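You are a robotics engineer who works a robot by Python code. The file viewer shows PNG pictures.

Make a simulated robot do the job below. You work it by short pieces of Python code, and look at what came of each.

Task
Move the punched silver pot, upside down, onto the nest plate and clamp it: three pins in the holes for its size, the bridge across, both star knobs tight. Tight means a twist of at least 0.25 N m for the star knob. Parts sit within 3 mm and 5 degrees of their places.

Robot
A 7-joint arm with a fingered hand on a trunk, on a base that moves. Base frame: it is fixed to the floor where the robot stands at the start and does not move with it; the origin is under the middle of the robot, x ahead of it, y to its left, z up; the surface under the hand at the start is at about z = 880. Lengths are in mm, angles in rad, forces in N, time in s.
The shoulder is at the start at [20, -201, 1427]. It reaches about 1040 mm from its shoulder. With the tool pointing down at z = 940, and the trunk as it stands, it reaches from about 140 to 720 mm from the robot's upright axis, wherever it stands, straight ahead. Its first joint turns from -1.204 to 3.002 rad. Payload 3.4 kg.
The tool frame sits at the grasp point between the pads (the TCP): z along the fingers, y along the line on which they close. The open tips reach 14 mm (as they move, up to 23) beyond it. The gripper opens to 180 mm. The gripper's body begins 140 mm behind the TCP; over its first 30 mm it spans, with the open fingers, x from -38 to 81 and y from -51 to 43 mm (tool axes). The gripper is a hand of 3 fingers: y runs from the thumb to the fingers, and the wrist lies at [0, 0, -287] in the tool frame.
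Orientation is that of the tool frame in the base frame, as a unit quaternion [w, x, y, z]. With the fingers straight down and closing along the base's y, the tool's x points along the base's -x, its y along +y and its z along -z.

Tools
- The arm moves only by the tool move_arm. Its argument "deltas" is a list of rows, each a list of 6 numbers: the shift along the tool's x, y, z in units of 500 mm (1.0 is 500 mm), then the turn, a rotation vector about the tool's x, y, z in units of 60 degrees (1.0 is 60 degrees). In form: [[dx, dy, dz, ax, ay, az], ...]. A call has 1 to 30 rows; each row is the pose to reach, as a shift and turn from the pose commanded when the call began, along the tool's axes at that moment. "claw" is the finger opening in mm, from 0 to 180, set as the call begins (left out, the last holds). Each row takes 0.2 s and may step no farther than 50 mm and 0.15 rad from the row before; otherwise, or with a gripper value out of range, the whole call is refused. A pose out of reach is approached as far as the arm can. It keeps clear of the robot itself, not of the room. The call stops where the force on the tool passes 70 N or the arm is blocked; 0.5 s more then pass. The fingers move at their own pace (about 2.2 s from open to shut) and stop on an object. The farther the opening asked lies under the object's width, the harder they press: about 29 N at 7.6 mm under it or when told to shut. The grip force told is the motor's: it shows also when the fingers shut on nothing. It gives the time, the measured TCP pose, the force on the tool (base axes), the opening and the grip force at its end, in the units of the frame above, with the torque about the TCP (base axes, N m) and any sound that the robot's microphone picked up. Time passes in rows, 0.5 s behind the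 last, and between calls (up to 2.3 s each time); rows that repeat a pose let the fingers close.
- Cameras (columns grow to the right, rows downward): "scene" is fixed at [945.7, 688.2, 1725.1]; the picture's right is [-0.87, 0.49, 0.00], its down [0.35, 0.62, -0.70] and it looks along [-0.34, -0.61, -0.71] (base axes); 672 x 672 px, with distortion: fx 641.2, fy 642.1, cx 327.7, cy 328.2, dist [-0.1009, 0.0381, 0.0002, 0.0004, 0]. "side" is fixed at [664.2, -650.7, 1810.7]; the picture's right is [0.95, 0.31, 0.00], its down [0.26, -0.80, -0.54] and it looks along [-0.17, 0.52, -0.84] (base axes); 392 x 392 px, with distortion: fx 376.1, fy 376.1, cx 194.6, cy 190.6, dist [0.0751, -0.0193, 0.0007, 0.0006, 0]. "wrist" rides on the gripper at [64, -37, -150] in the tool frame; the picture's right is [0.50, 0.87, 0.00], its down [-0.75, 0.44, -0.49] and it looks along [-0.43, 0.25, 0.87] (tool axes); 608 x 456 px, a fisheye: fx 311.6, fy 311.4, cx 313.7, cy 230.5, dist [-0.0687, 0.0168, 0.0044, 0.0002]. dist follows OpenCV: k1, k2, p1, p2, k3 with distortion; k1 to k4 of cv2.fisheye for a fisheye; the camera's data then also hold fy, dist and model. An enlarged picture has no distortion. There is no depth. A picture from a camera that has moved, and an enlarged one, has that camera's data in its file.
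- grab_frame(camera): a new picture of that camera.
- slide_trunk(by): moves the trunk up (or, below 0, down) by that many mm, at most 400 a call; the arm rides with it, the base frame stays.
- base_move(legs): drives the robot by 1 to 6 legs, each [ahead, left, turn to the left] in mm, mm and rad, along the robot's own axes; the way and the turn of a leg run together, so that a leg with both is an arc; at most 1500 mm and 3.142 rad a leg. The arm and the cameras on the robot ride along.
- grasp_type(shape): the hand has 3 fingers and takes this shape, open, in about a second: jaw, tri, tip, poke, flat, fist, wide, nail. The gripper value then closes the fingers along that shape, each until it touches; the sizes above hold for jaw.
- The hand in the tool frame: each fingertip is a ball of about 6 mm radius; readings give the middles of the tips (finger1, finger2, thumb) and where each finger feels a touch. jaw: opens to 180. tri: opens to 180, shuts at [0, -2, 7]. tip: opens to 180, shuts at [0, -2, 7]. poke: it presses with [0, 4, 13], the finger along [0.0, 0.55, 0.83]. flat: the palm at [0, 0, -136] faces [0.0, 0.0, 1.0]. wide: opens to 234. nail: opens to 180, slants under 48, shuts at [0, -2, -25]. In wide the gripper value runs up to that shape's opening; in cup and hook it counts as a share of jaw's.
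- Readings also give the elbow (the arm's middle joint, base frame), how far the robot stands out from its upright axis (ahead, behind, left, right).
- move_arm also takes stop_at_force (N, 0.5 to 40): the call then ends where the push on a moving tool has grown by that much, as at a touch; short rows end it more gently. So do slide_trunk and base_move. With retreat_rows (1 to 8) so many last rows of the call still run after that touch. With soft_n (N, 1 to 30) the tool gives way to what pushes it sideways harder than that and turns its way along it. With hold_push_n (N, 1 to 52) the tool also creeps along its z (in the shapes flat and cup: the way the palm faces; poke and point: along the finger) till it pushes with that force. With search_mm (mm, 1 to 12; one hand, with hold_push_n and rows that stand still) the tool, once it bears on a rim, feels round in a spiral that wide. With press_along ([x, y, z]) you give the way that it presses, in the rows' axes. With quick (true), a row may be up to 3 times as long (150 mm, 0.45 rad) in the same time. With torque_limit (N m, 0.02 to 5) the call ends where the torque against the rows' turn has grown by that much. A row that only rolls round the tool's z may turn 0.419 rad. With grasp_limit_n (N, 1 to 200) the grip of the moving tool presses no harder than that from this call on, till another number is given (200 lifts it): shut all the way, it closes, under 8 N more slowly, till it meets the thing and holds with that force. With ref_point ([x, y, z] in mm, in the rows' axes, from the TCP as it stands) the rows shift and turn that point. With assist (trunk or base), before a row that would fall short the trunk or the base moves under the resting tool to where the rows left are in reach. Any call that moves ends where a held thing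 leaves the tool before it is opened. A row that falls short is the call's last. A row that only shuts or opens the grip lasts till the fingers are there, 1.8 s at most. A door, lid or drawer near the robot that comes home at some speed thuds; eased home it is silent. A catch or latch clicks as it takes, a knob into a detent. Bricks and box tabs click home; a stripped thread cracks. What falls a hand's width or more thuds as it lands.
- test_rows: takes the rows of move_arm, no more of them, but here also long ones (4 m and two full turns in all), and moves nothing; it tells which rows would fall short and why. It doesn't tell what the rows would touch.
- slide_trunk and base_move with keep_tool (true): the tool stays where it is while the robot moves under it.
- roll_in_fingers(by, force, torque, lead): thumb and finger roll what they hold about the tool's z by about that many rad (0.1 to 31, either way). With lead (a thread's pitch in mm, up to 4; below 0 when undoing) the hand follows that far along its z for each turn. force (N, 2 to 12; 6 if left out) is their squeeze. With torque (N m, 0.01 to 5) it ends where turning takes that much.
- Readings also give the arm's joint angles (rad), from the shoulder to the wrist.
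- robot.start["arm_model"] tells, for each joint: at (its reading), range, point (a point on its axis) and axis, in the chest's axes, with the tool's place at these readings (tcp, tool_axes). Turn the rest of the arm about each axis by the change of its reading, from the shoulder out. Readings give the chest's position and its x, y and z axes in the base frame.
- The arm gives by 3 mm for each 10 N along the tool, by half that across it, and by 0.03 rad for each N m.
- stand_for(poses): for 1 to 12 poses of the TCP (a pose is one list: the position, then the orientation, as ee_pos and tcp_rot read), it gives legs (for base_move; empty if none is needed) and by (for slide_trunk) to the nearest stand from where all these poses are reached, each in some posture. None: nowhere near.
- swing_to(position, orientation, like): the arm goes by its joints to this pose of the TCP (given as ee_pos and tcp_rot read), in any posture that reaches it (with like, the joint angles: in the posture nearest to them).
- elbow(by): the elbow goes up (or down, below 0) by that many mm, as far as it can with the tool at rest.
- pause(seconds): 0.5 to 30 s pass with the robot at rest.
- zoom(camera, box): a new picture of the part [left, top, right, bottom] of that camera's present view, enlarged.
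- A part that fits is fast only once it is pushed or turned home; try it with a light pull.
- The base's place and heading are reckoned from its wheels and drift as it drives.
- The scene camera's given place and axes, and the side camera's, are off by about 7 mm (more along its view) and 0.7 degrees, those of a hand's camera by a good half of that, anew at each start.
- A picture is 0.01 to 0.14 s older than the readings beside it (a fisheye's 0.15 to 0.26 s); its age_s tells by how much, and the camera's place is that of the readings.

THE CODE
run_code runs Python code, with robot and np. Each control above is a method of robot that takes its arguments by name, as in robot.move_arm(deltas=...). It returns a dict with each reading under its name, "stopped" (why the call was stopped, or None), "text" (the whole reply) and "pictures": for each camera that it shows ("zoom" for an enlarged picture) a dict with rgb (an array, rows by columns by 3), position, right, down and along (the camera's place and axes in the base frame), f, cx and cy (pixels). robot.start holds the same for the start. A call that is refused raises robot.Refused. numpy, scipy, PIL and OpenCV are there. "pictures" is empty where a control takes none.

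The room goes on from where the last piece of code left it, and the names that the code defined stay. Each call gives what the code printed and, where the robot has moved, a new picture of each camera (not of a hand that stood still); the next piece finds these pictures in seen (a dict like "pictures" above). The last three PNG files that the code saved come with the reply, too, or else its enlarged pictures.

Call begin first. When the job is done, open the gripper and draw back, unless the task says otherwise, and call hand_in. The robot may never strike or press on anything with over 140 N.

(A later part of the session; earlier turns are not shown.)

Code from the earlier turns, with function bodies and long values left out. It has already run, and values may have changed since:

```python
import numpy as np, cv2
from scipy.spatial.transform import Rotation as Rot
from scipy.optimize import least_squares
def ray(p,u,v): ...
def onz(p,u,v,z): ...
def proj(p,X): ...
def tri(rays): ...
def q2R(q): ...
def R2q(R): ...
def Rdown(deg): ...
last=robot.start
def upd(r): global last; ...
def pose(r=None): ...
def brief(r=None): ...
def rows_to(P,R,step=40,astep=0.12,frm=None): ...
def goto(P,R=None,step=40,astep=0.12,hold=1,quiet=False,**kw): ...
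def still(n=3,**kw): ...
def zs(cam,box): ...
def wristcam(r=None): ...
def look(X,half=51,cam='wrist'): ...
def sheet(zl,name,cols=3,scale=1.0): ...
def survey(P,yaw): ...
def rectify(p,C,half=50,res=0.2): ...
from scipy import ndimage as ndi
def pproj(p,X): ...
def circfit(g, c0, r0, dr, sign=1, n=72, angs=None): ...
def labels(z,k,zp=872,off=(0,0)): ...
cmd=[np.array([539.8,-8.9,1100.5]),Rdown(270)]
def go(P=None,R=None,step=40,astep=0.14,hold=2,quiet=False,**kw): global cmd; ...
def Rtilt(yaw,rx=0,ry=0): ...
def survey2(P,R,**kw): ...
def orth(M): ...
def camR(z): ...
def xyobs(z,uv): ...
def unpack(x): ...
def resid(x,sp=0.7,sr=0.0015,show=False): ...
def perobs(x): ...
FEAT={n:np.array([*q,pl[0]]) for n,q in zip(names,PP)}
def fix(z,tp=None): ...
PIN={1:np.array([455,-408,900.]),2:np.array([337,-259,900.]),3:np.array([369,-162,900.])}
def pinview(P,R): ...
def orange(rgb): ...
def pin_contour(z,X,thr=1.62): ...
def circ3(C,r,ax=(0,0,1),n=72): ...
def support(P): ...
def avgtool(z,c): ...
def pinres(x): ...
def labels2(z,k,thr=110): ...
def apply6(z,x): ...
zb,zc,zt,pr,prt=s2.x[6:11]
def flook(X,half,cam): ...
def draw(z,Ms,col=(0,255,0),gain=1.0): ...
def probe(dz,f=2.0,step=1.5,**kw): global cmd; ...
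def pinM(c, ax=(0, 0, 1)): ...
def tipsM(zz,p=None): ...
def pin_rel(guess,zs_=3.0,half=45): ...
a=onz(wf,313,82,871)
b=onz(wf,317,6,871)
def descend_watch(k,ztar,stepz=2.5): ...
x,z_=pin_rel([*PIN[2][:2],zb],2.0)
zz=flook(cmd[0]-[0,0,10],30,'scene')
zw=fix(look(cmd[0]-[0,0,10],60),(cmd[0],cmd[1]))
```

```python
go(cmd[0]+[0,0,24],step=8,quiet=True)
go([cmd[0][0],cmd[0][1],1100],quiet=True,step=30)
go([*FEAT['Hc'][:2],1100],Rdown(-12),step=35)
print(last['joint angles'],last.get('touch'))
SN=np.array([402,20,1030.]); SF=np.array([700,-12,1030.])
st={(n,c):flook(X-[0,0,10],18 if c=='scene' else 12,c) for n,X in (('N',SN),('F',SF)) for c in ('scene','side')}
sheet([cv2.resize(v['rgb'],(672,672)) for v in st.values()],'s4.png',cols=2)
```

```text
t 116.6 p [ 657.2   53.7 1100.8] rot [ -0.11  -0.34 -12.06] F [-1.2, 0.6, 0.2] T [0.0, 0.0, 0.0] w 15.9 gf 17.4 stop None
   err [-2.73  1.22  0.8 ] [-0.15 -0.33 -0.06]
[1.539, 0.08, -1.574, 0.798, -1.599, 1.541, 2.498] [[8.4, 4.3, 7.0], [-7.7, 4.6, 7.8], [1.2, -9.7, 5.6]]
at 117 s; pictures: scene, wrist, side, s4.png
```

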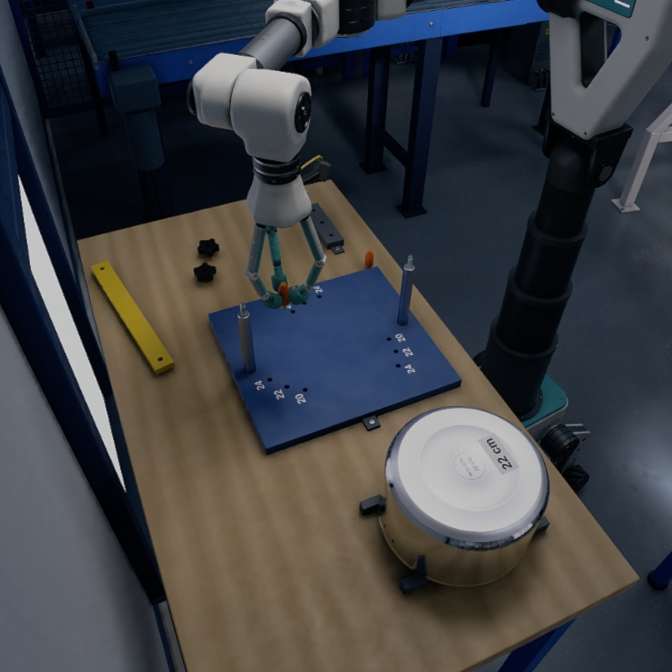

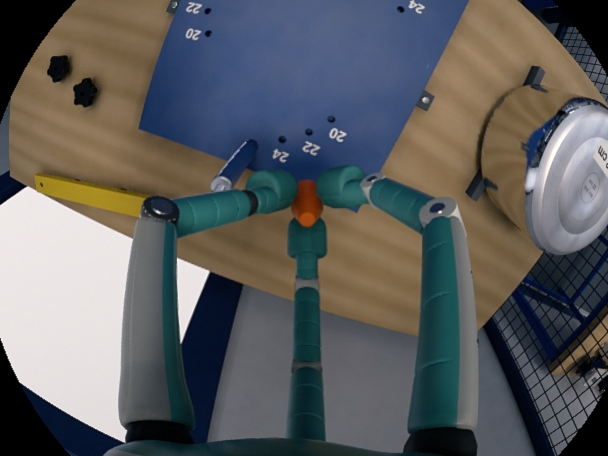

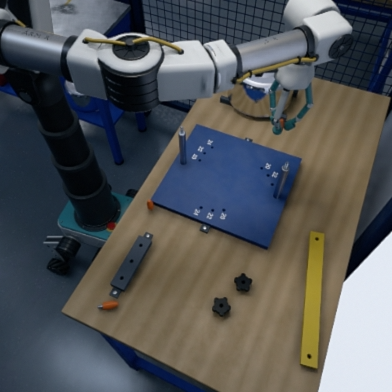

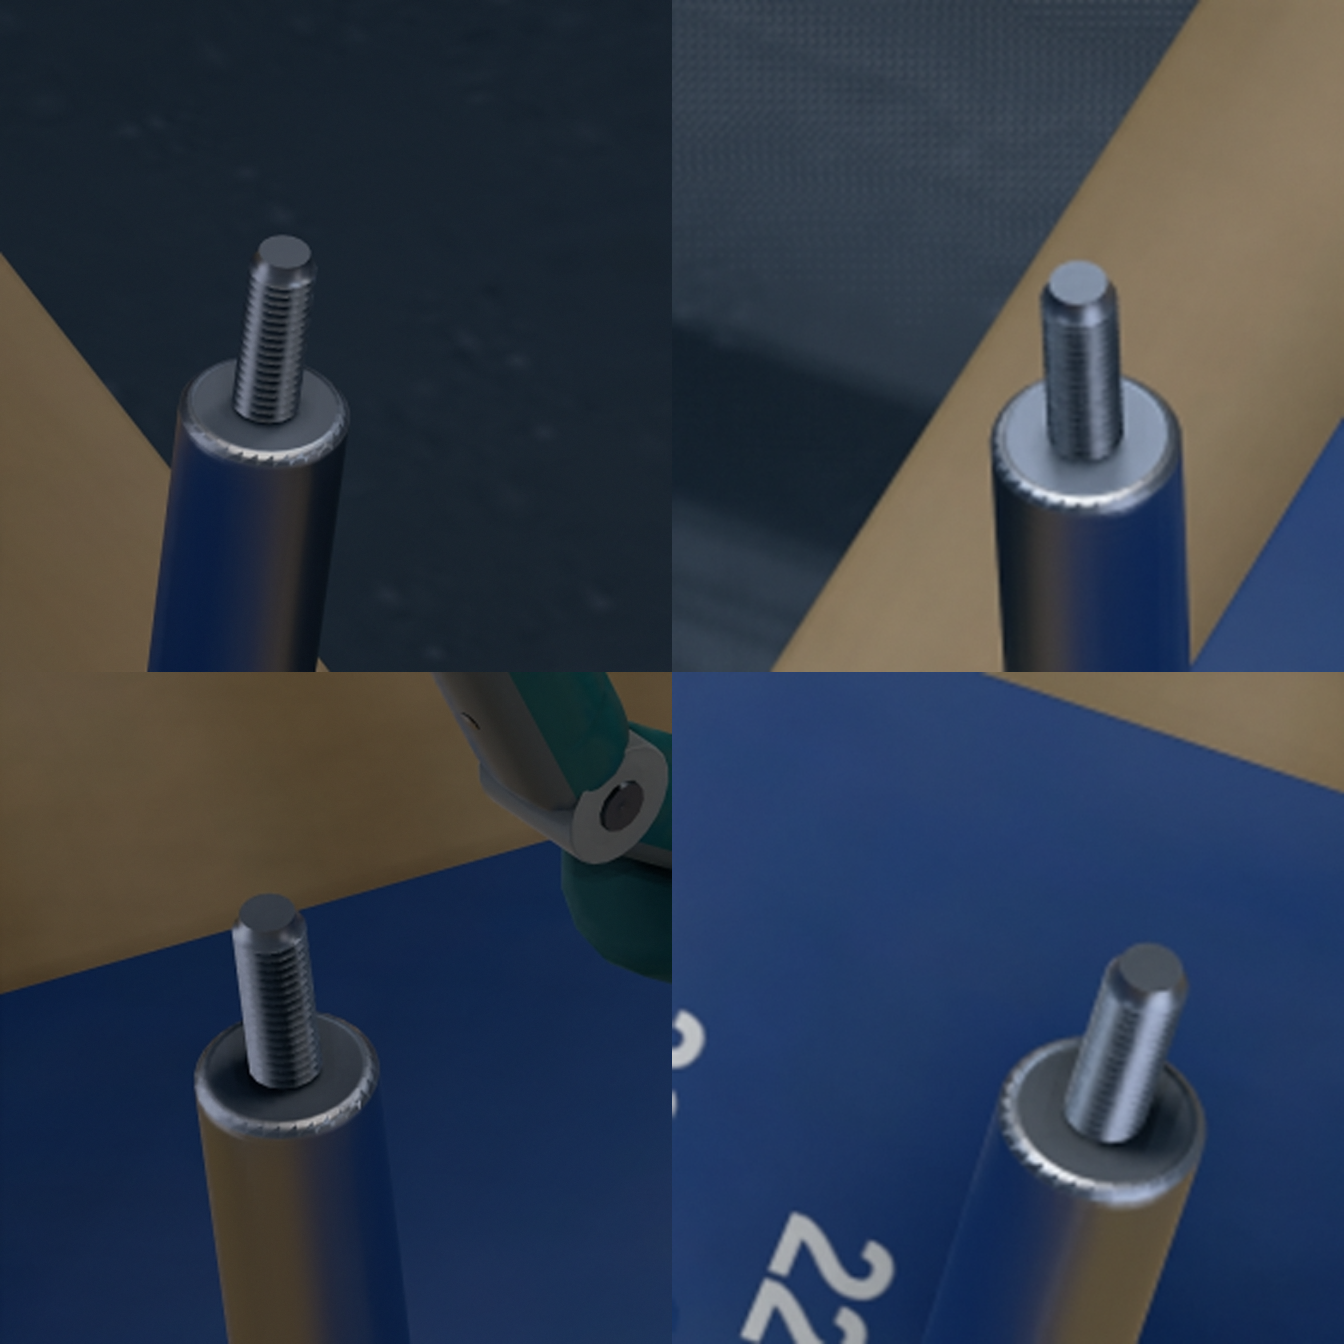

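```python
k_=392/672
def sray(z,u,v,k=1): return ray(z,(u+0.5)*k-0.5,(v+0.5)*k-0.5)
SN,e=tri([sray(st['N','scene'],284,251),sray(st['N','side'],1078-672,283,k_)]); print(SN,e)
SF,e=tri([sray(st['F','scene'],267,913-672),sray(st['F','side'],1149-672,966-672,k_)]); print(SF,e)
print(tri([sray(st['N','scene'],265,405),sray(st['N','side'],1086-672,437,k_)]),tri([sray(st['F','scene'],287,1068-672),sray(st['F','side'],1103-672,1113-672,k_)]))
print(np.linalg.norm(SN-SF),(SN+SF)/2,np.mean([FEAT['H'+k] for k in 'abc'],0))
r=upd(robot.slide_trunk(by=-120)); print(r['text'])
```

```text
[ 401.04   19.78 1039.47] [0.15, 0.15]
[ 698.14  -11.78 1039.53] [0.19, 0.19]
(array([ 401.06,   19.8 , 1016.46]), [0.07, 0.07]) (array([ 698.19,  -11.84, 1016.53]), [0.0, 0.0])
298.77420818956 [ 549.59    4.   1039.5 ] [549.74   3.88 881.63]
clock: 118.7
ee_pos: [658.9, 53.9, 981.0]
tcp_rot: [0.003, 0.105, 0.994, -0.001]
wrist_force: [0.0, 0.2, 0.1]
torque: [0.07, 0.01, -0.01]
gripper_width: 15.9
gripper_force: 18.2
shape: jaw
fingertips: [[10.7, 5.6, 6.4], [-10.2, 4.9, 7.0], [0.2, -13.1, 6.9]]
touch: [[8.0, 4.1, 6.5], [-7.0, 3.6, 7.2], [-0.5, -8.7, 6.4]]
joint angles: [1.553, 0.094, -1.567, 0.826, -1.606, 1.546, 2.512]
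elbow: [410.7, -205.2, 1282.0]
trunk travel left (down, up): [-398.0, 144.0]
robot x, y, heading: [-1.0, 2.1, 0.002]
stands out: [749.0, 256.0, 239.0, 281.0]
chest position: [9.2, -2.4, 1293.6]
chest axes: [[0.9998, 0.0001, -0.019], [0.0, 1.0, 0.0022], [0.019, -0.0022, 0.9998]]
at 119 s; pictures: scene, wrist, side
```

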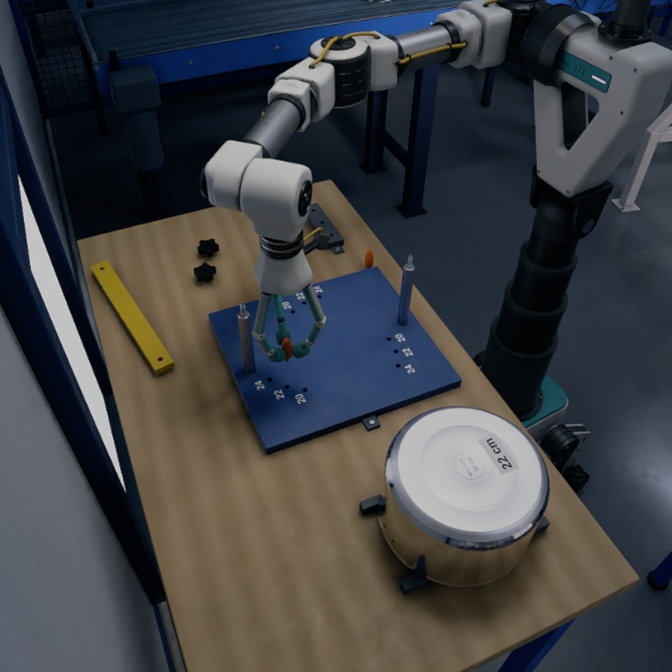

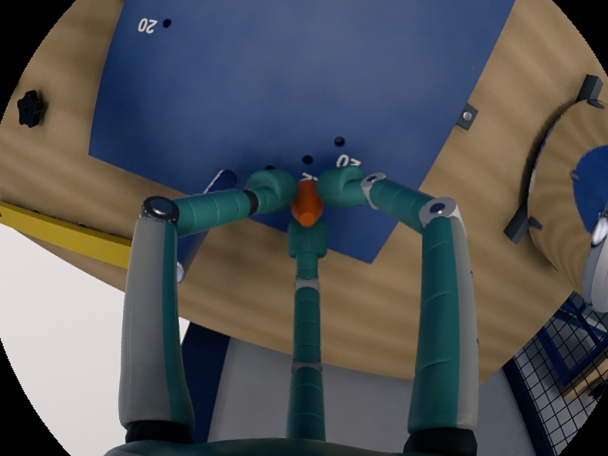

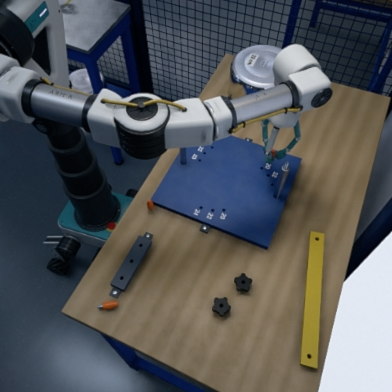

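```python
cmd[0]=np.array([659.2,53.3,980.5])
go([*FEAT['Hc'][:2],923],step=10,hold=4)
def pinfull(c,ax=(0,0,1)):
    ax=np.array(ax,float); ax/=np.linalg.norm(ax); c=np.array(c,float)
    return np.vstack([pinM(c,ax),circ3(c-ax*12.6,4,ax,36),circ3(c-ax*14,3,ax,24)])
def holeview(k,name,c=None,ax=(0,0,1)):
    H=FEAT['H'+k]; c=cmd[0]-[0,0,23] if c is None else c
    a=flook(H+[0,0,22],20,'scene'); b=flook(H+[0,0,22],13,'side'); w_=fix(look(cmd[0]-[0,0,15],45),(cmd[0],cmd[1]))
    Ms=[pinfull(c,ax),circ3(H,5,n=30)]
    bb=cv2.resize(draw(b,Ms,gain=1.5),(672,672))
    sheet([draw(a,Ms,gain=2),bb,draw(w_,Ms,gain=1.5)],name); return a,b,w_
va,vb,vw=holeview('c','s5.png')
```

```text
t 120.7 p [659.6  52.9 922.6] rot [ -0.11  -0.34 -12.06] F [0.2, 0.0, -0.1] T [0.0, 0.01, -0.02] w 16.3 gf 18.7 stop None
   err [-0.33  0.42 -0.4 ] [-0.15 -0.33 -0.06]
at 121 s; pictures: scene, wrist, side
```

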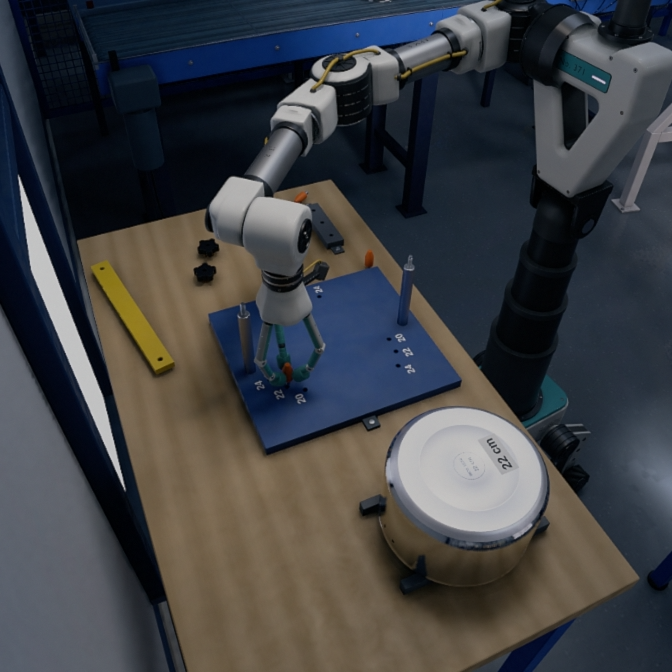

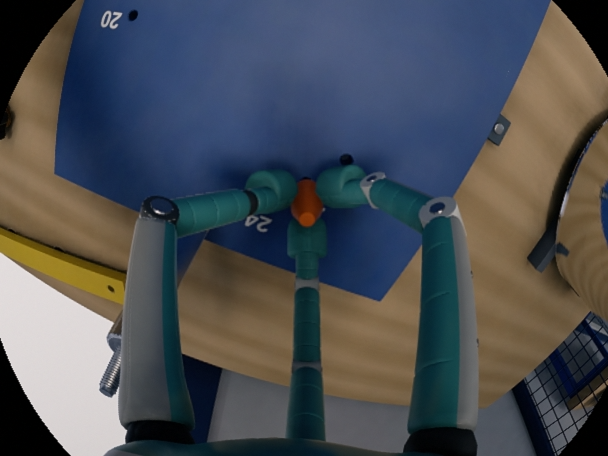

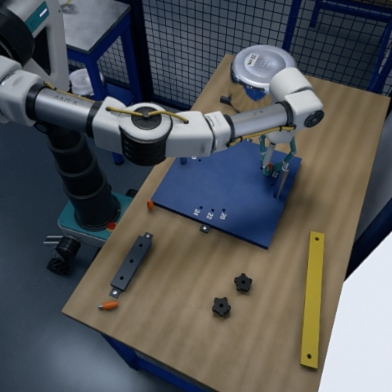

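View /workdir/runs/start0/s5.png

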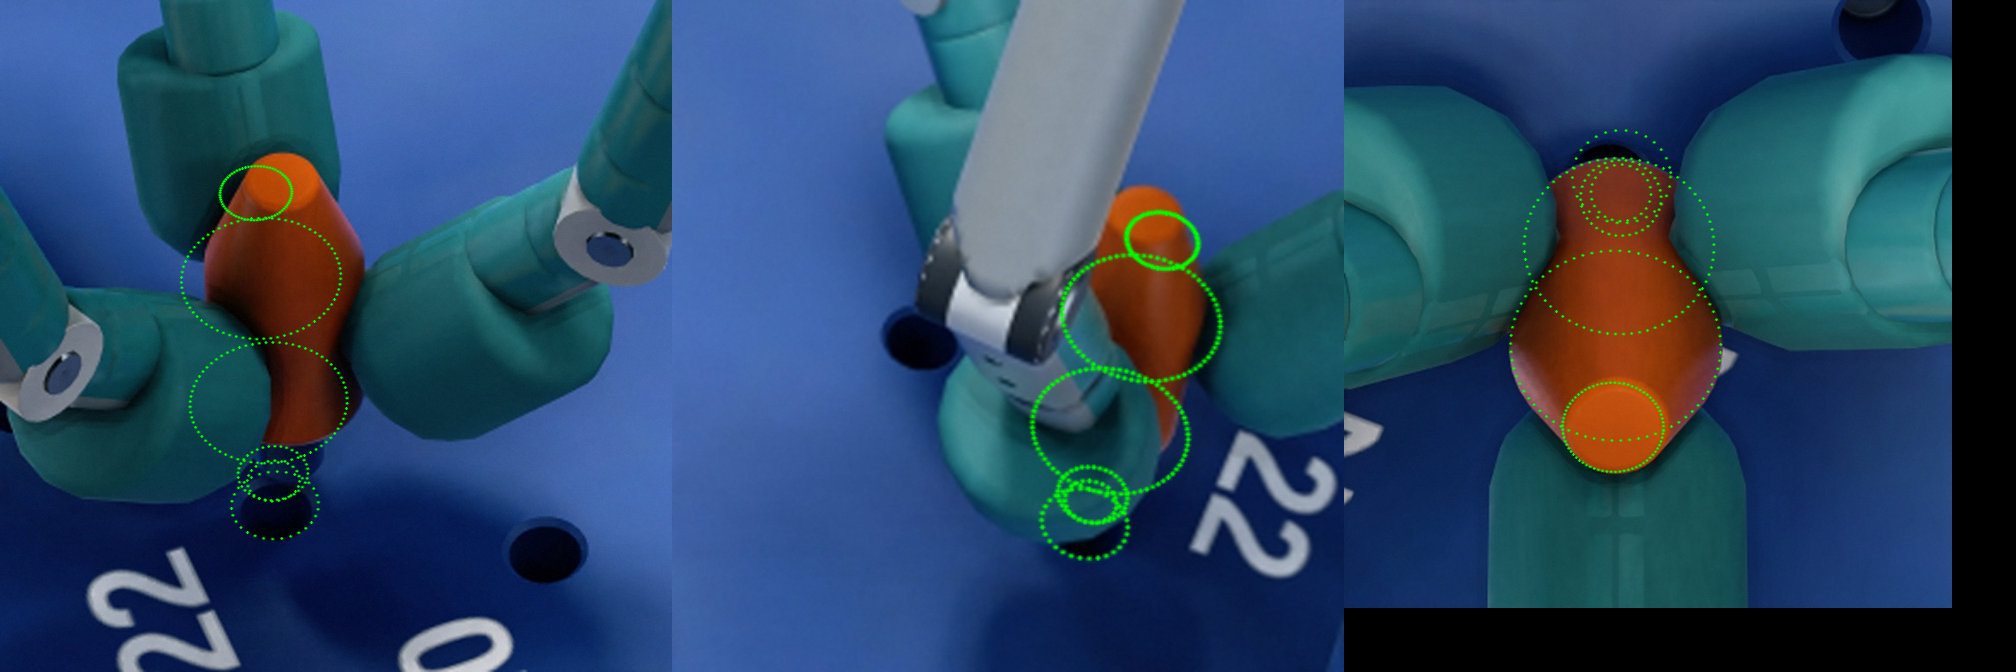

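```python
_sheet=sheet
def sheet(zl,name,cols=3,scale=1.0):
    ims=[z['rgb'] if isinstance(z,dict) else z for z in zl]
    W=max(i.shape[1] for i in ims)*cols; Hh=max(i.shape[0] for i in ims)*int(np.ceil(len(ims)/cols))
    _sheet(ims,name,cols,min(scale,1900/W,1900/Hh))
def orange_pts(z,thr=1.62):
    m=(orange(z['rgb'])>thr)&(z['rgb'][...,0]>30)
    m=ndi.binary_fill_holes(ndi.binary_opening(m,iterations=1)); lb,n=ndi.label(m); ar=ndi.sum(m,lb,range(1,n+1))
    mm=lb==(np.argmax(ar)+1)
    c=cv2.findContours(mm.astype(np.uint8),cv2.RETR_EXTERNAL,cv2.CHAIN_APPROX_NONE)[0][0][:,0].astype(float)
    h=cv2.convexHull(c.astype(np.float32)); d=np.array([cv2.pointPolygonTest(h,(float(u),float(v)),True) for u,v in c])
    return c[d<1.2][::2]
TH2=np.linspace(0,2*np.pi,180,endpoint=False); D2=np.stack([np.cos(TH2),np.sin(TH2)],1)
def sildist(z,M,pts):
    sp=(pproj(z,M)@D2.T).max(0); return (pts@D2.T-sp).max(1)+0.5
def fitpin(zl,c0,ax0=(0,0,1),wrist=None):
    ax0=np.array(ax0,float); ax0/=np.linalg.norm(ax0)
    obs=[(z,orange_pts(z),z['f']/np.linalg.norm(z['position']-c0)) for z in zl]
    if wrist is not None: wp=orange_pts(wrist); wk=wrist['f']/np.linalg.norm(wrist['position']-c0)
    def rs(x):
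        ax=Rot.from_rotvec(x[3:6]).apply(ax0); M=pinM(x[:3],ax); out=[sildist(z,M,p)/k/0.15 for z,p,k in obs]
        if wrist is not None: out.append(sildist(wrist,M-x[6:9],wp)/wk/0.15)
        return np.r_[np.concatenate(out),x[6:9]/1.5,x[3:6]/0.2]
    x=np.r_[c0,0,0,0,0,0,0.]
    for fs_ in (10,3,1): x=least_squares(rs,x,loss='cauchy',f_scale=fs_,x_scale=[1,1,1,.03,.03,.03,1,1,1]).x
    ax=Rot.from_rotvec(x[3:6]).apply(ax0); f=rs(x)
    print('body base',x[:3],'axis deg',np.degrees(ax[:2]),'stem end',x[:3]-14*ax,'tool off',x[6:9],'inl',round(np.mean(abs(f)<1.5),2))
    return x[:3],ax
c,ax=fitpin([va,vb],cmd[0]-[0,0,23],wrist=vw)
print('stem - hole',c-14*ax-FEAT['Hc'])
Ms=[pinfull(c,ax)]
sheet([draw(va,Ms,gain=2.5),cv2.resize(draw(vb,Ms,gain=1.5),(672,672))],'s6.png',cols=2)
```

```text
body base [657.71  52.8  902.18] axis deg [-0.46  1.63] stem end [657.83  52.4  888.19] tool off [-2.52  0.85  2.04] inl 0.89
stem - hole [-2.11 -0.08  6.55]
at 121 s; pictures: s6.png
```

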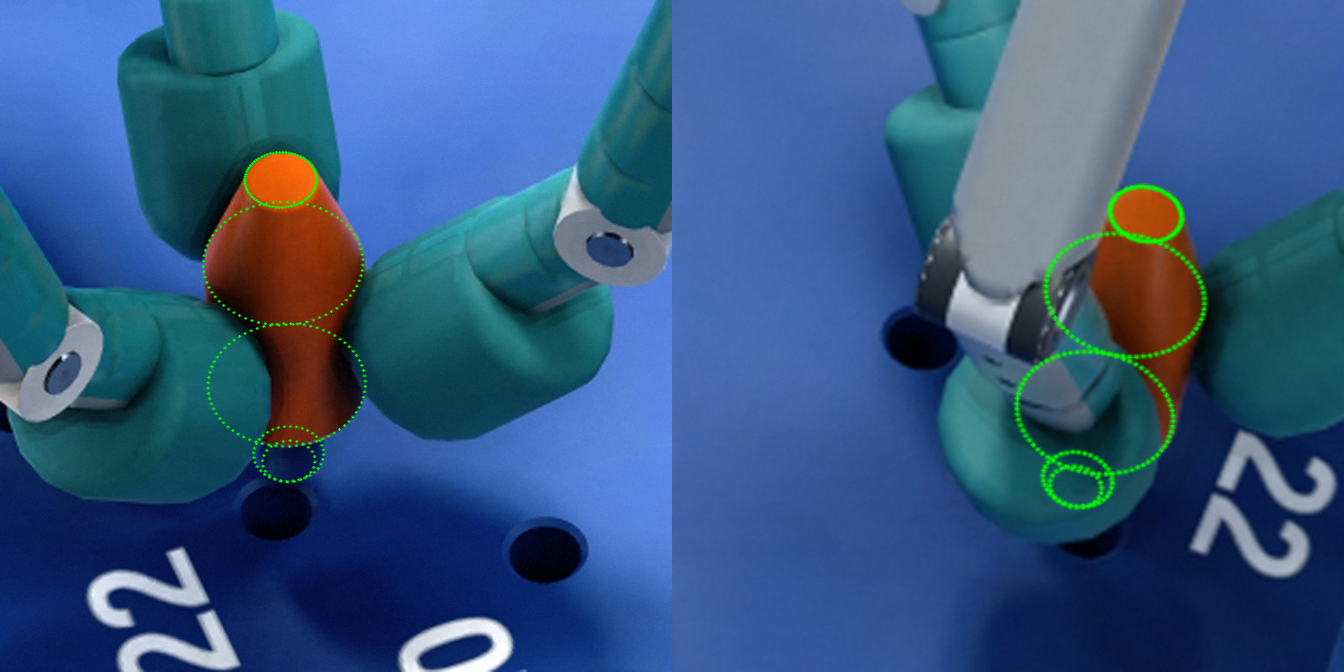

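```python
def align(c,ax,H,h,tilt=True):
    Rr=Rot.align_vectors([[0,0,1]],[ax])[0].as_matrix() if tilt else np.eye(3)
    e=c-14*ax; P=(H+[0,0,h])+Rr@(cmd[0]-e)
    return go(P,Rr@cmd[1],step=3,astep=0.02,hold=3)
align(c,ax,FEAT['Hc'],2.5)
va,vb,vw=holeview('c','s5.png')
c,ax=fitpin([va,vb],FEAT['Hc']+[0,0,16.5],wrist=vw); d=c-14*ax-FEAT['Hc']; print('stem - hole',d)
if np.linalg.norm(d[:2])<1.0:
    r=probe(-18.5,5.0,1.0); print(r.get('touch'),r['text'][-300:])
    va,vb,vw=holeview('c','s5.png',c=FEAT['Hc'])
    c,ax=fitpin([va,vb],FEAT['Hc']+[0,0,1],wrist=vw); print('base - hole',c-FEAT['Hc'])
```

```text
t 121.8 p [661.1  51.9 919.6] rot [  1.26   0.23 -12.06] F [-1.1, 0.7, 1.1] T [0.03, 0.02, 0.01] w 16.3 gf 18.1 stop None
   err [-1.22  0.33  0.68] [-0.36 -0.36 -0.06]
body base [659.89  52.21 897.97] axis deg [-0.02 -0.01] stem end [659.89  52.21 883.97] tool off [-2.5   0.5   1.79] inl 0.87
stem - hole [-0.04 -0.27  2.34]
t 126.0 p [662.3  51.8 901.5] rot [  1.49   0.34 -12.06] F [-1.6, 0.7, 3.9] T [0.01, 0.0, -0.01] w 16.2 gf 17.9 stop None
[[8.7, 3.9, 5.6], [-8.5, 4.0, 7.2], [-0.3, -9.7, 5.4]] s allow a turn about the tool's z of: [0.524, -5.411]
trunk travel left (down, up): [-398.0, 144.0]
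robot x, y, heading: [-1.1, 2.1, 0.002]
stands out: [755.0, 256.0, 239.0, 276.0]
chest position: [8.9, -1.0, 1292.4]
chest axes: [[0.9998, 0.0, -0.0185], [0.0, 1.0, 0.0018], [0.0185, -0.0018, 0.9998]]
body base [660.21  52.8  881.17] axis deg [ 0.67 -1.67] stem end [660.05  53.2  867.18] tool off [-2.06  1.03  2.92] inl 0.84
base - hole [ 0.28  0.32 -0.46]
at 126 s; pictures: scene, wrist, side, s5.png
```

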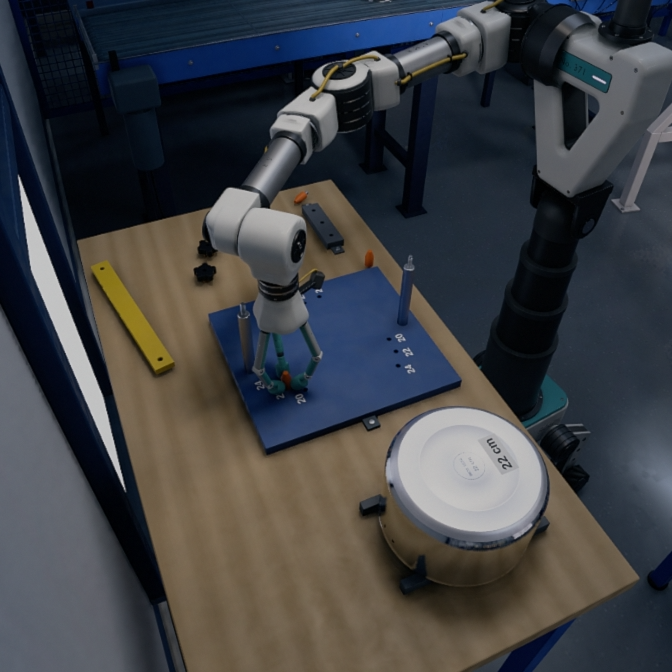

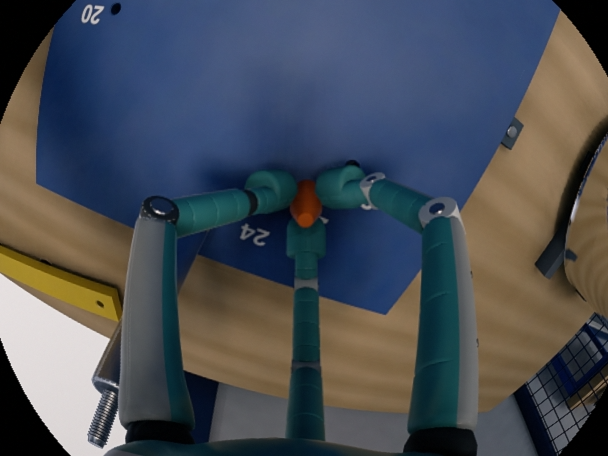

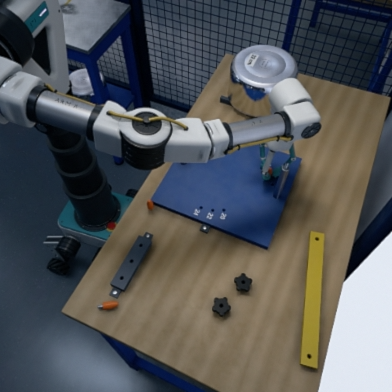

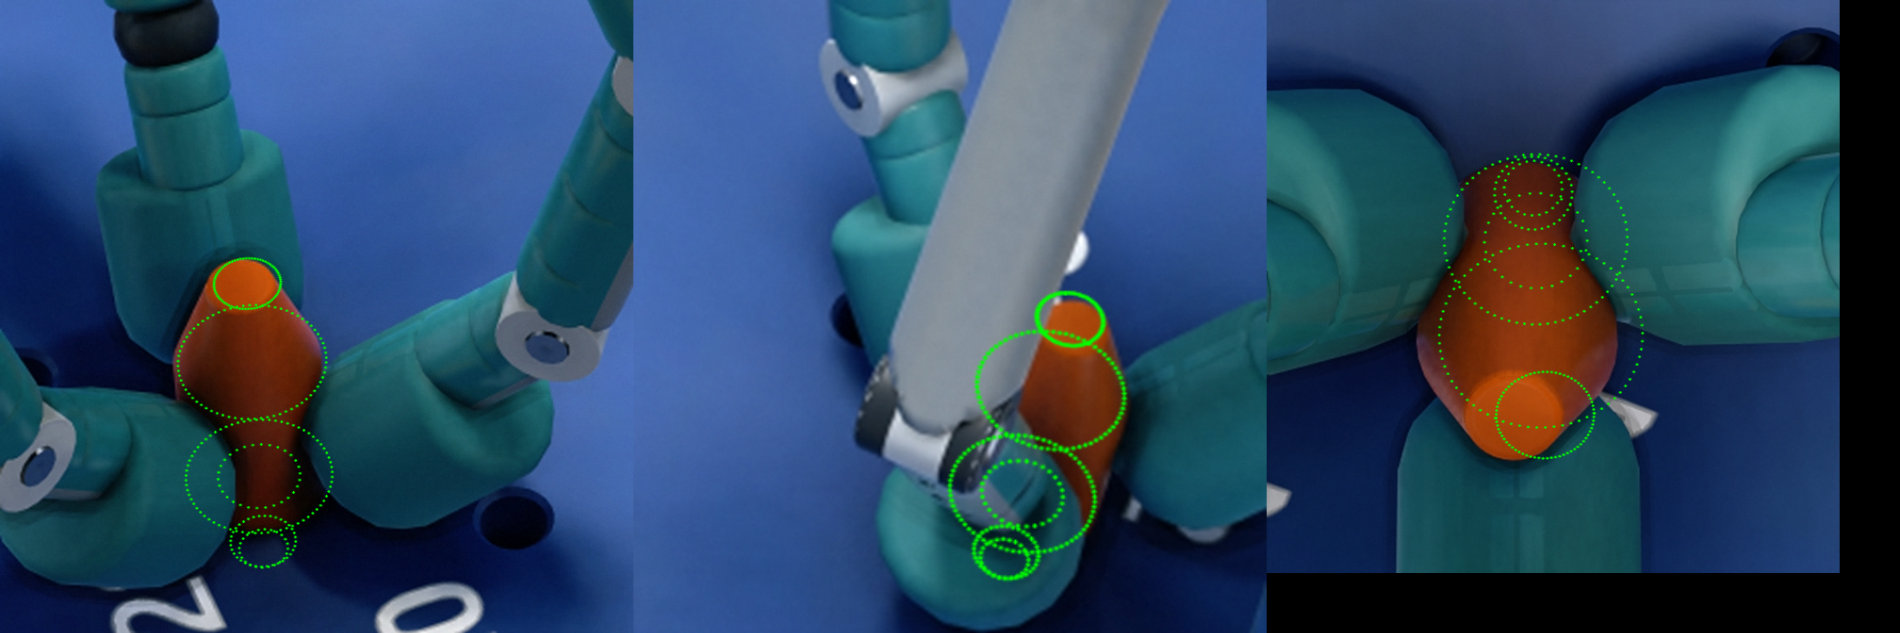

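```python
go(cmd[0]-[0,0,2],step=1,hold=3); print(last['text'].split('\n')[3:6])
go(cmd[0]+[0,0,2],step=1,hold=1,quiet=True)
r=still(3,claw=44); brief()
go(cmd[0]+[0,0,50],step=8,quiet=True)
go([cmd[0][0],cmd[0][1],1100],Rdown(-12),step=30)
va=flook(FEAT['Hc']+[0,0,18],20,'scene'); vb=flook(FEAT['Hc']+[0,0,18],13,'side')
c,ax=fitpin([va,vb],FEAT['Hc']); print(c-FEAT['Hc'])
sheet([draw(va,[pinM(FEAT['Hc'])],gain=2),cv2.resize(draw(vb,[pinM(FEAT['Hc'])],gain=1.5),(672,672))],'s6.png',cols=2)
go([480,-170,1100],Rdown(60),claw=56,quiet=True)
go([*PIN[3][:2],1100],Rdown(135),quiet=True)
go([*PIN[3][:2],945],hold=4,step=25); print(last['joint angles'])
x,z_=pin_rel([*PIN[3][:2],zb],1.0)
```

```text
t 127.1 p [662.1  51.7 901.2] rot [  1.38   0.23 -11.93] F [-0.9, 2.5, 5.8] T [-0.01, 0.01, 0.0] w 16.2 gf 18.7 stop None
   err [-0.22  0.13  2.78] [-0.24 -0.38  0.06]
['wrist_force: [-0.9, 2.5, 5.8]', 'mean force: [-0.3, 1.39, 5.64]', 'torque: [-0.01, 0.01, 0.0]']
t 129.6 p [661.4  50.4 900.3] rot [  1.26   0.23 -12.06] F [-0.5, 0.0, 0.6] T [0.02, 0.03, -0.01] w 43.4 gf 0.0 stop None
t 133.4 p [ 659.8   52.9 1100.6] rot [  0.11  -0.23 -12.05] F [0.3, -0.2, -0.1] T [-0.02, 0.01, 0.02] w 43.4 gf 0.1 stop None
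   err [-2.52  1.33  0.6 ] [ 0.09 -0.24 -0.05]
body base [660.34  52.81 881.03] axis deg [-0.42 -0.62] stem end [660.44  52.96 867.03] tool off [0. 0. 0.] inl 0.81
[ 0.41  0.33 -0.61]
t 141.0 p [ 361.6 -158.6  943.4] rot [ -0.15   0.15 135.08] F [0.4, 0.5, 0.1] T [-0.04, -0.03, -0.04] w 56.1 gf 0.1 stop None
   err [-0.8   1.12 -1.6 ] [-0.15 -0.06  0.08]
[1.365, 0.96, -1.497, 2.176, -1.74, 1.557, 0.428]
pin (cmd frame) [ 364.55 -161.09  875.82] minus cmd [  2.15  -1.37 -69.18] rms px 0.46
at 141 s; pictures: scene, wrist, side, s6.png
```

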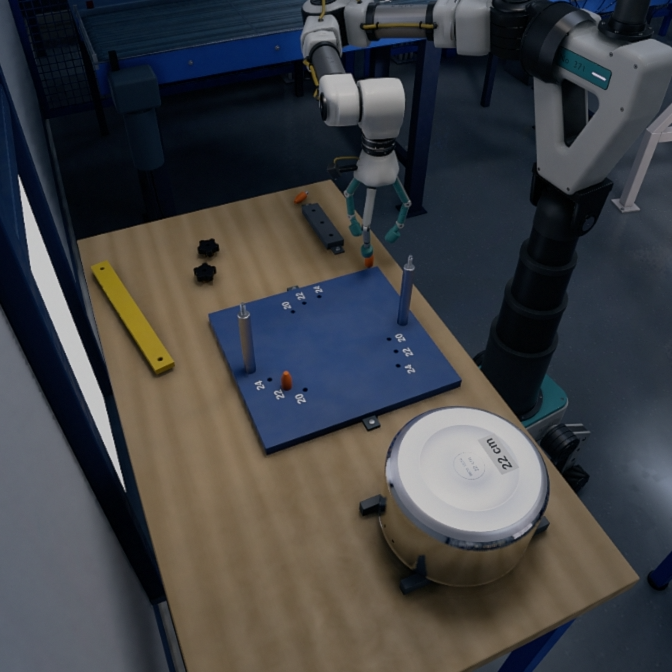

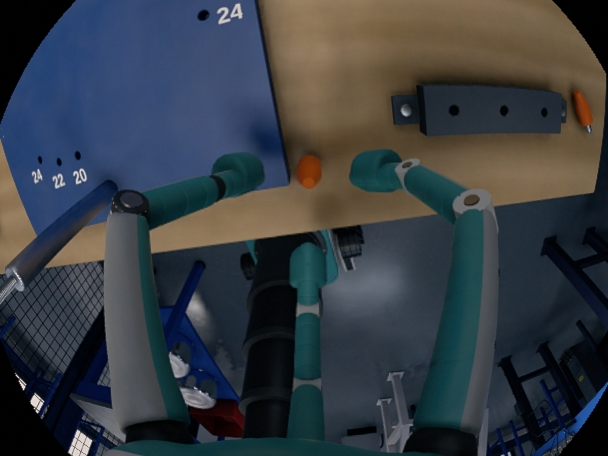

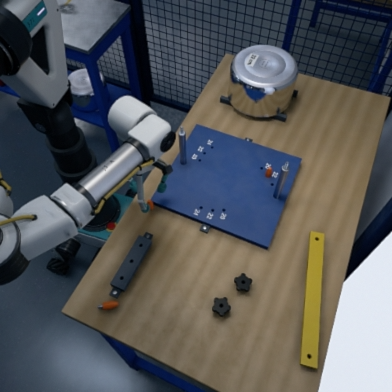

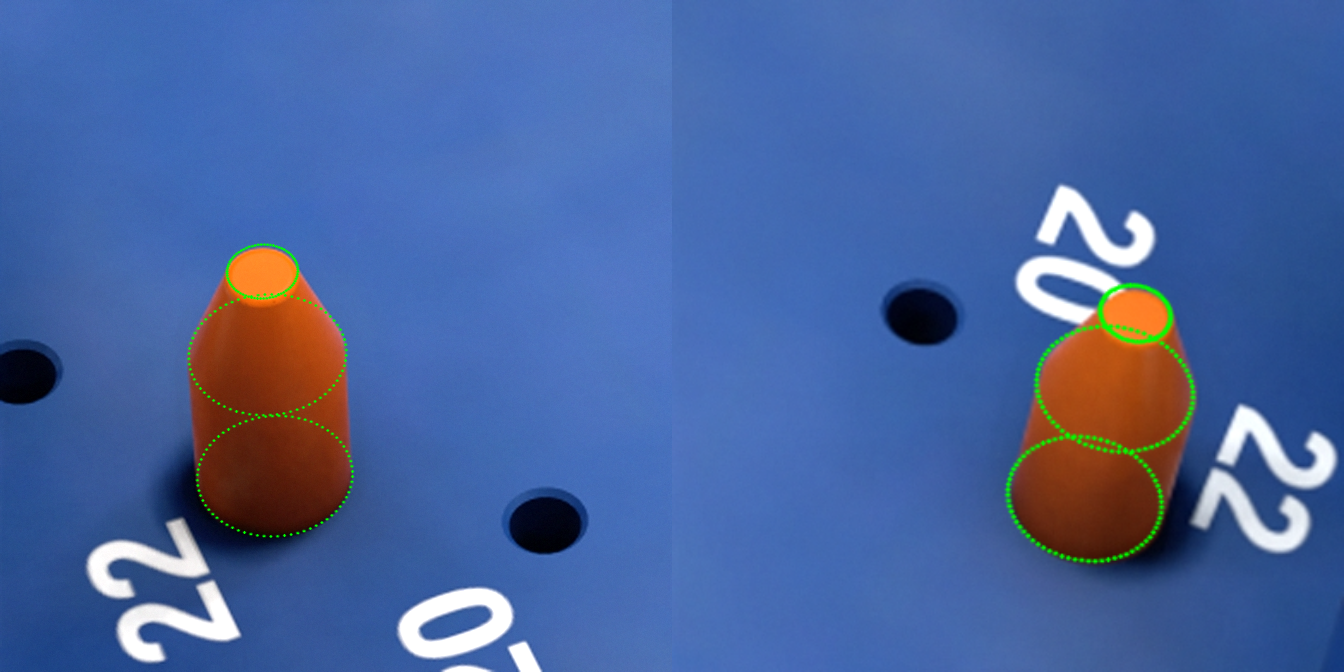

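```python
cmd[0]=cmd[0]+[-2.1,1.3,-0.9]
go([*PIN[3][:2],930],hold=2,step=5)
ok=descend_watch(3,898.5,3.0); print(ok)
if ok:
    x,z_=pin_rel([*PIN[3][:2],zb],1.0)
    go([x[0],x[1],cmd[0][2]],claw=27,hold=4)
    x,z_=pin_rel([*PIN[3][:2],zb],2.0)
    if np.linalg.norm((x-cmd[0])[:2])<1.4:
        r=still(6,claw=0,grasp_limit_n=6); brief()
        r=still(4,claw=0,grasp_limit_n=18); brief(); print(r['fingertips'],r.get('touch'))
zz=flook(cmd[0]-[0,0,10],30,'scene'); zw=fix(look(cmd[0]-[0,0,10],60),(cmd[0],cmd[1]))
sheet([draw(zw,[pinM(x)]),draw(zz,[],gain=2)],'s3.png',cols=2)
```

```text
t 142.1 p [ 361.6 -161.4  929.5] rot [ -0.15   0.15 135.08] F [-0.1, 0.3, -0.2] T [0.02, 0.01, -0.03] w 56.1 gf 0.1 stop None
   err [-0.8  -1.68 -0.5 ] [-0.15 -0.06  0.08]
927.0 [-0.26  0.79 -2.03] 0.78 [-0.1   0.32 -0.1 ] [-0.1, 1.4, 0.3]
924.0 [ 0.09  0.77 -1.18] 0.56 [ 1.2  -0.48  0.2 ] [0.8, -1.0, -0.5]
921.0 [ 0.06  0.61 -1.33] 0.6 [ 0.1  -2.68 -0.7 ] [0.0, 1.2, 0.1]
918.0 [ 0.5   1.43 -1.02] 0.56 [ 1.6  -1.48  1.2 ] [0.4, 0.1, 0.1]
915.0 [ 0.15  0.71 -2.4 ] 0.83 [ 0.3  -0.68  1.7 ] [0.4, -0.3, 0.1]
912.0 [ 0.33  0.84 -1.09] 0.56 [ 0.   -0.88  0.8 ] [0.0, -0.5, -0.1]
909.0 [-0.64  0.62 -3.22] 1.04 [ 0.5  -1.18  0.2 ] [-0.2, 0.3, -0.4]
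906.0 [-0.05  1.34 -2.89] 0.99 [ 0.7  -2.48 -0.5 ] [0.0, -0.8, -0.2]
903.0 [ 0.03  1.77 -2.57] 0.89 [ 0.6  -4.08  0.7 ] [0.6, 0.4, 0.1]
900.0 [ 0.19  1.42 -0.84] 0.52 [ 0.2  -2.58  0.4 ] [0.2, 0.6, 0.1]
898.5 [-0.49  1.67 -0.98] 0.51 [ 0.7  -1.08 -0.7 ] [-0.3, -0.1, -0.4]
True
pin (cmd frame) [ 361.9  -158.04  874.14] minus cmd [ -0.5    1.67 -24.36] rms px 0.5
t 151.3 p [ 362.5 -158.7  898.6] rot [ -0.15   0.15 135.08] F [-0.6, 0.0, 0.3] T [0.01, 0.01, 0.0] w 27.2 gf 0.0 stop None
   err [ 0.6  -0.66  0.1 ] [-0.15 -0.06  0.08]
pin (cmd frame) [ 362.3 -159.   876.3] minus cmd [  0.4   -0.95 -22.2 ] rms px 1.12
t 153.9 p [ 362.9 -158.9  899. ] rot [ -0.15   0.15 135.08] F [0.6, -0.2, -0.7] T [-0.01, 0.0, -0.02] w 14.5 gf 5.2 stop None
t 154.8 p [ 363.  -158.9  899. ] rot [ -0.15   0.15 135.08] F [0.2, -0.4, 0.1] T [-0.05, 0.0, -0.01] w 14.0 gf 18.2 stop None
[[12.6, 7.8, 6.7], [-11.2, 6.8, 6.1], [0.5, -8.4, 6.0]] [[9.0, 7.2, 6.9], [-8.4, 5.7, 6.1], [0.7, -5.2, 5.4]]
at 155 s; pictures: scene, wrist, side, s3.png
```

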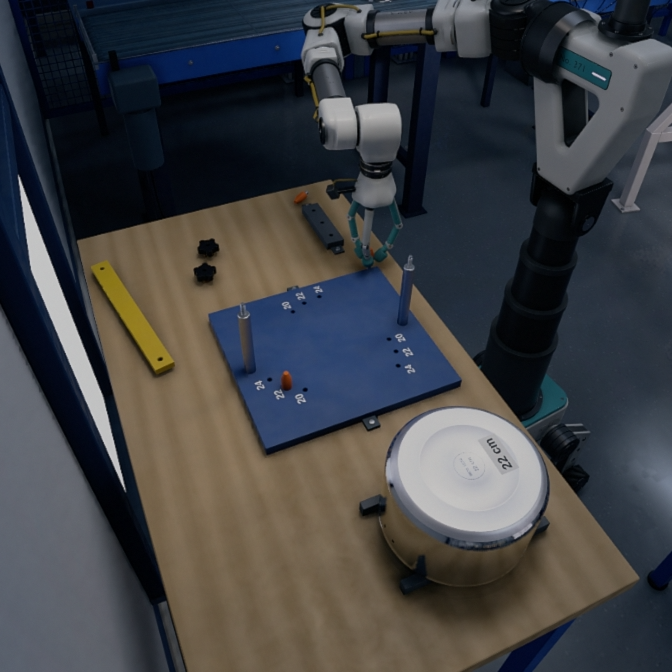

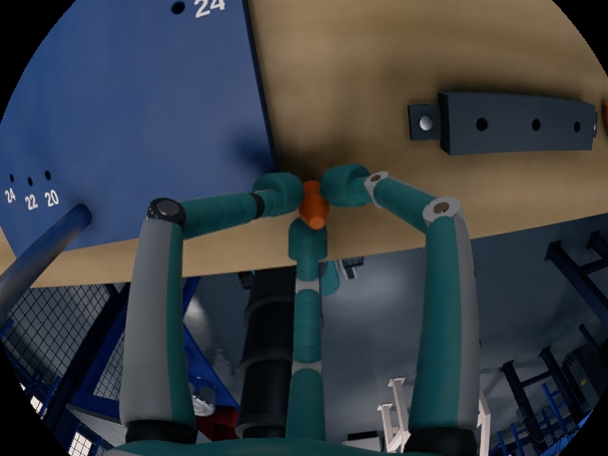

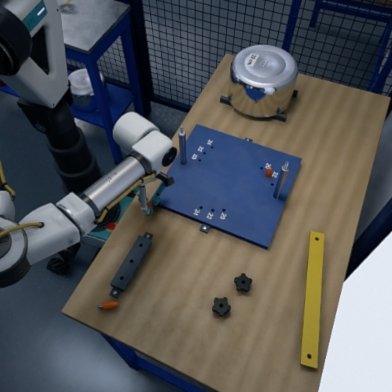

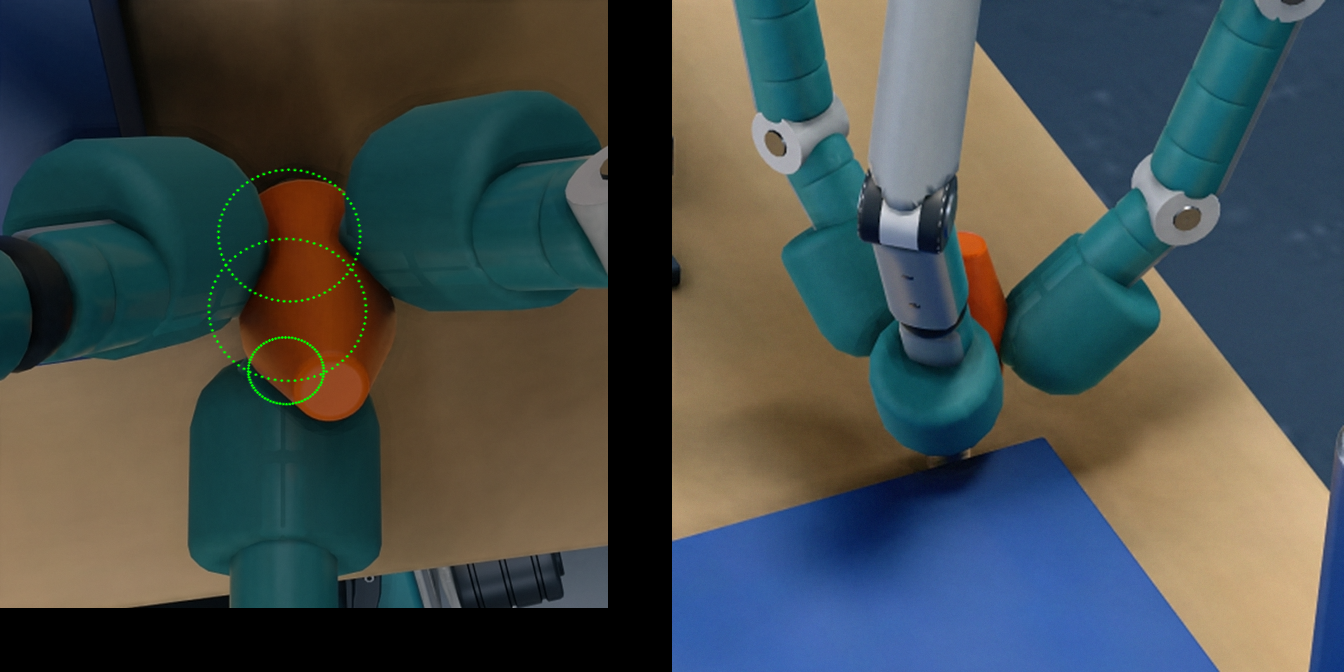

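```python
go(cmd[0]+[0,0,32],step=8,quiet=True)
go([cmd[0][0],cmd[0][1],1100],quiet=True,step=30)
go([*FEAT['Hb'][:2],1100],Rdown(135),step=35)
go([*FEAT['Hb'][:2],935],step=20,hold=4); print(last['fingertips'],last.get('touch'))
va,vb,vw=holeview('b','s5.png')
c,ax=fitpin([va,vb],cmd[0]-[0,0,23],wrist=vw)
print('stem - hole',c-14*ax-FEAT['Hb'])
Ms=[pinfull(c,ax)]
sheet([draw(va,Ms,gain=2.5),cv2.resize(draw(vb,Ms,gain=1.5),(672,672)),vw],'s5.png',cols=3)
```

```text
t 160.5 p [ 454.7   73.3 1100.1] rot [ -0.73  -0.15 135.08] F [0.2, 0.0, -0.6] T [-0.03, 0.0, 0.02] w 13.1 gf 17.5 stop None
   err [ 2.14 -1.66  0.1 ] [-0.11 -0.57  0.08]
t 163.3 p [453.   72.6 936.6] rot [ -0.73  -0.15 135.08] F [0.1, -0.1, -1.5] T [-0.02, 0.03, 0.0] w 12.8 gf 17.5 stop None
   err [ 0.44 -2.36  1.6 ] [-0.11 -0.57  0.08]
[[12.0, 8.3, 6.5], [-11.2, 6.8, 6.1], [0.3, -9.2, 7.3]] [[9.4, 6.7, 6.0], [-7.1, 6.8, 6.0], [-0.1, -5.0, 7.0]]
body base [452.34  70.3  914.67] axis deg [-2.06 -3.49] stem end [452.85  71.15 900.71] tool off [ 1.78 -2.15  3.25] inl 0.75
stem - hole [ 0.29 -3.81 19.07]
at 163 s; pictures: scene, wrist, side, s5.png
```

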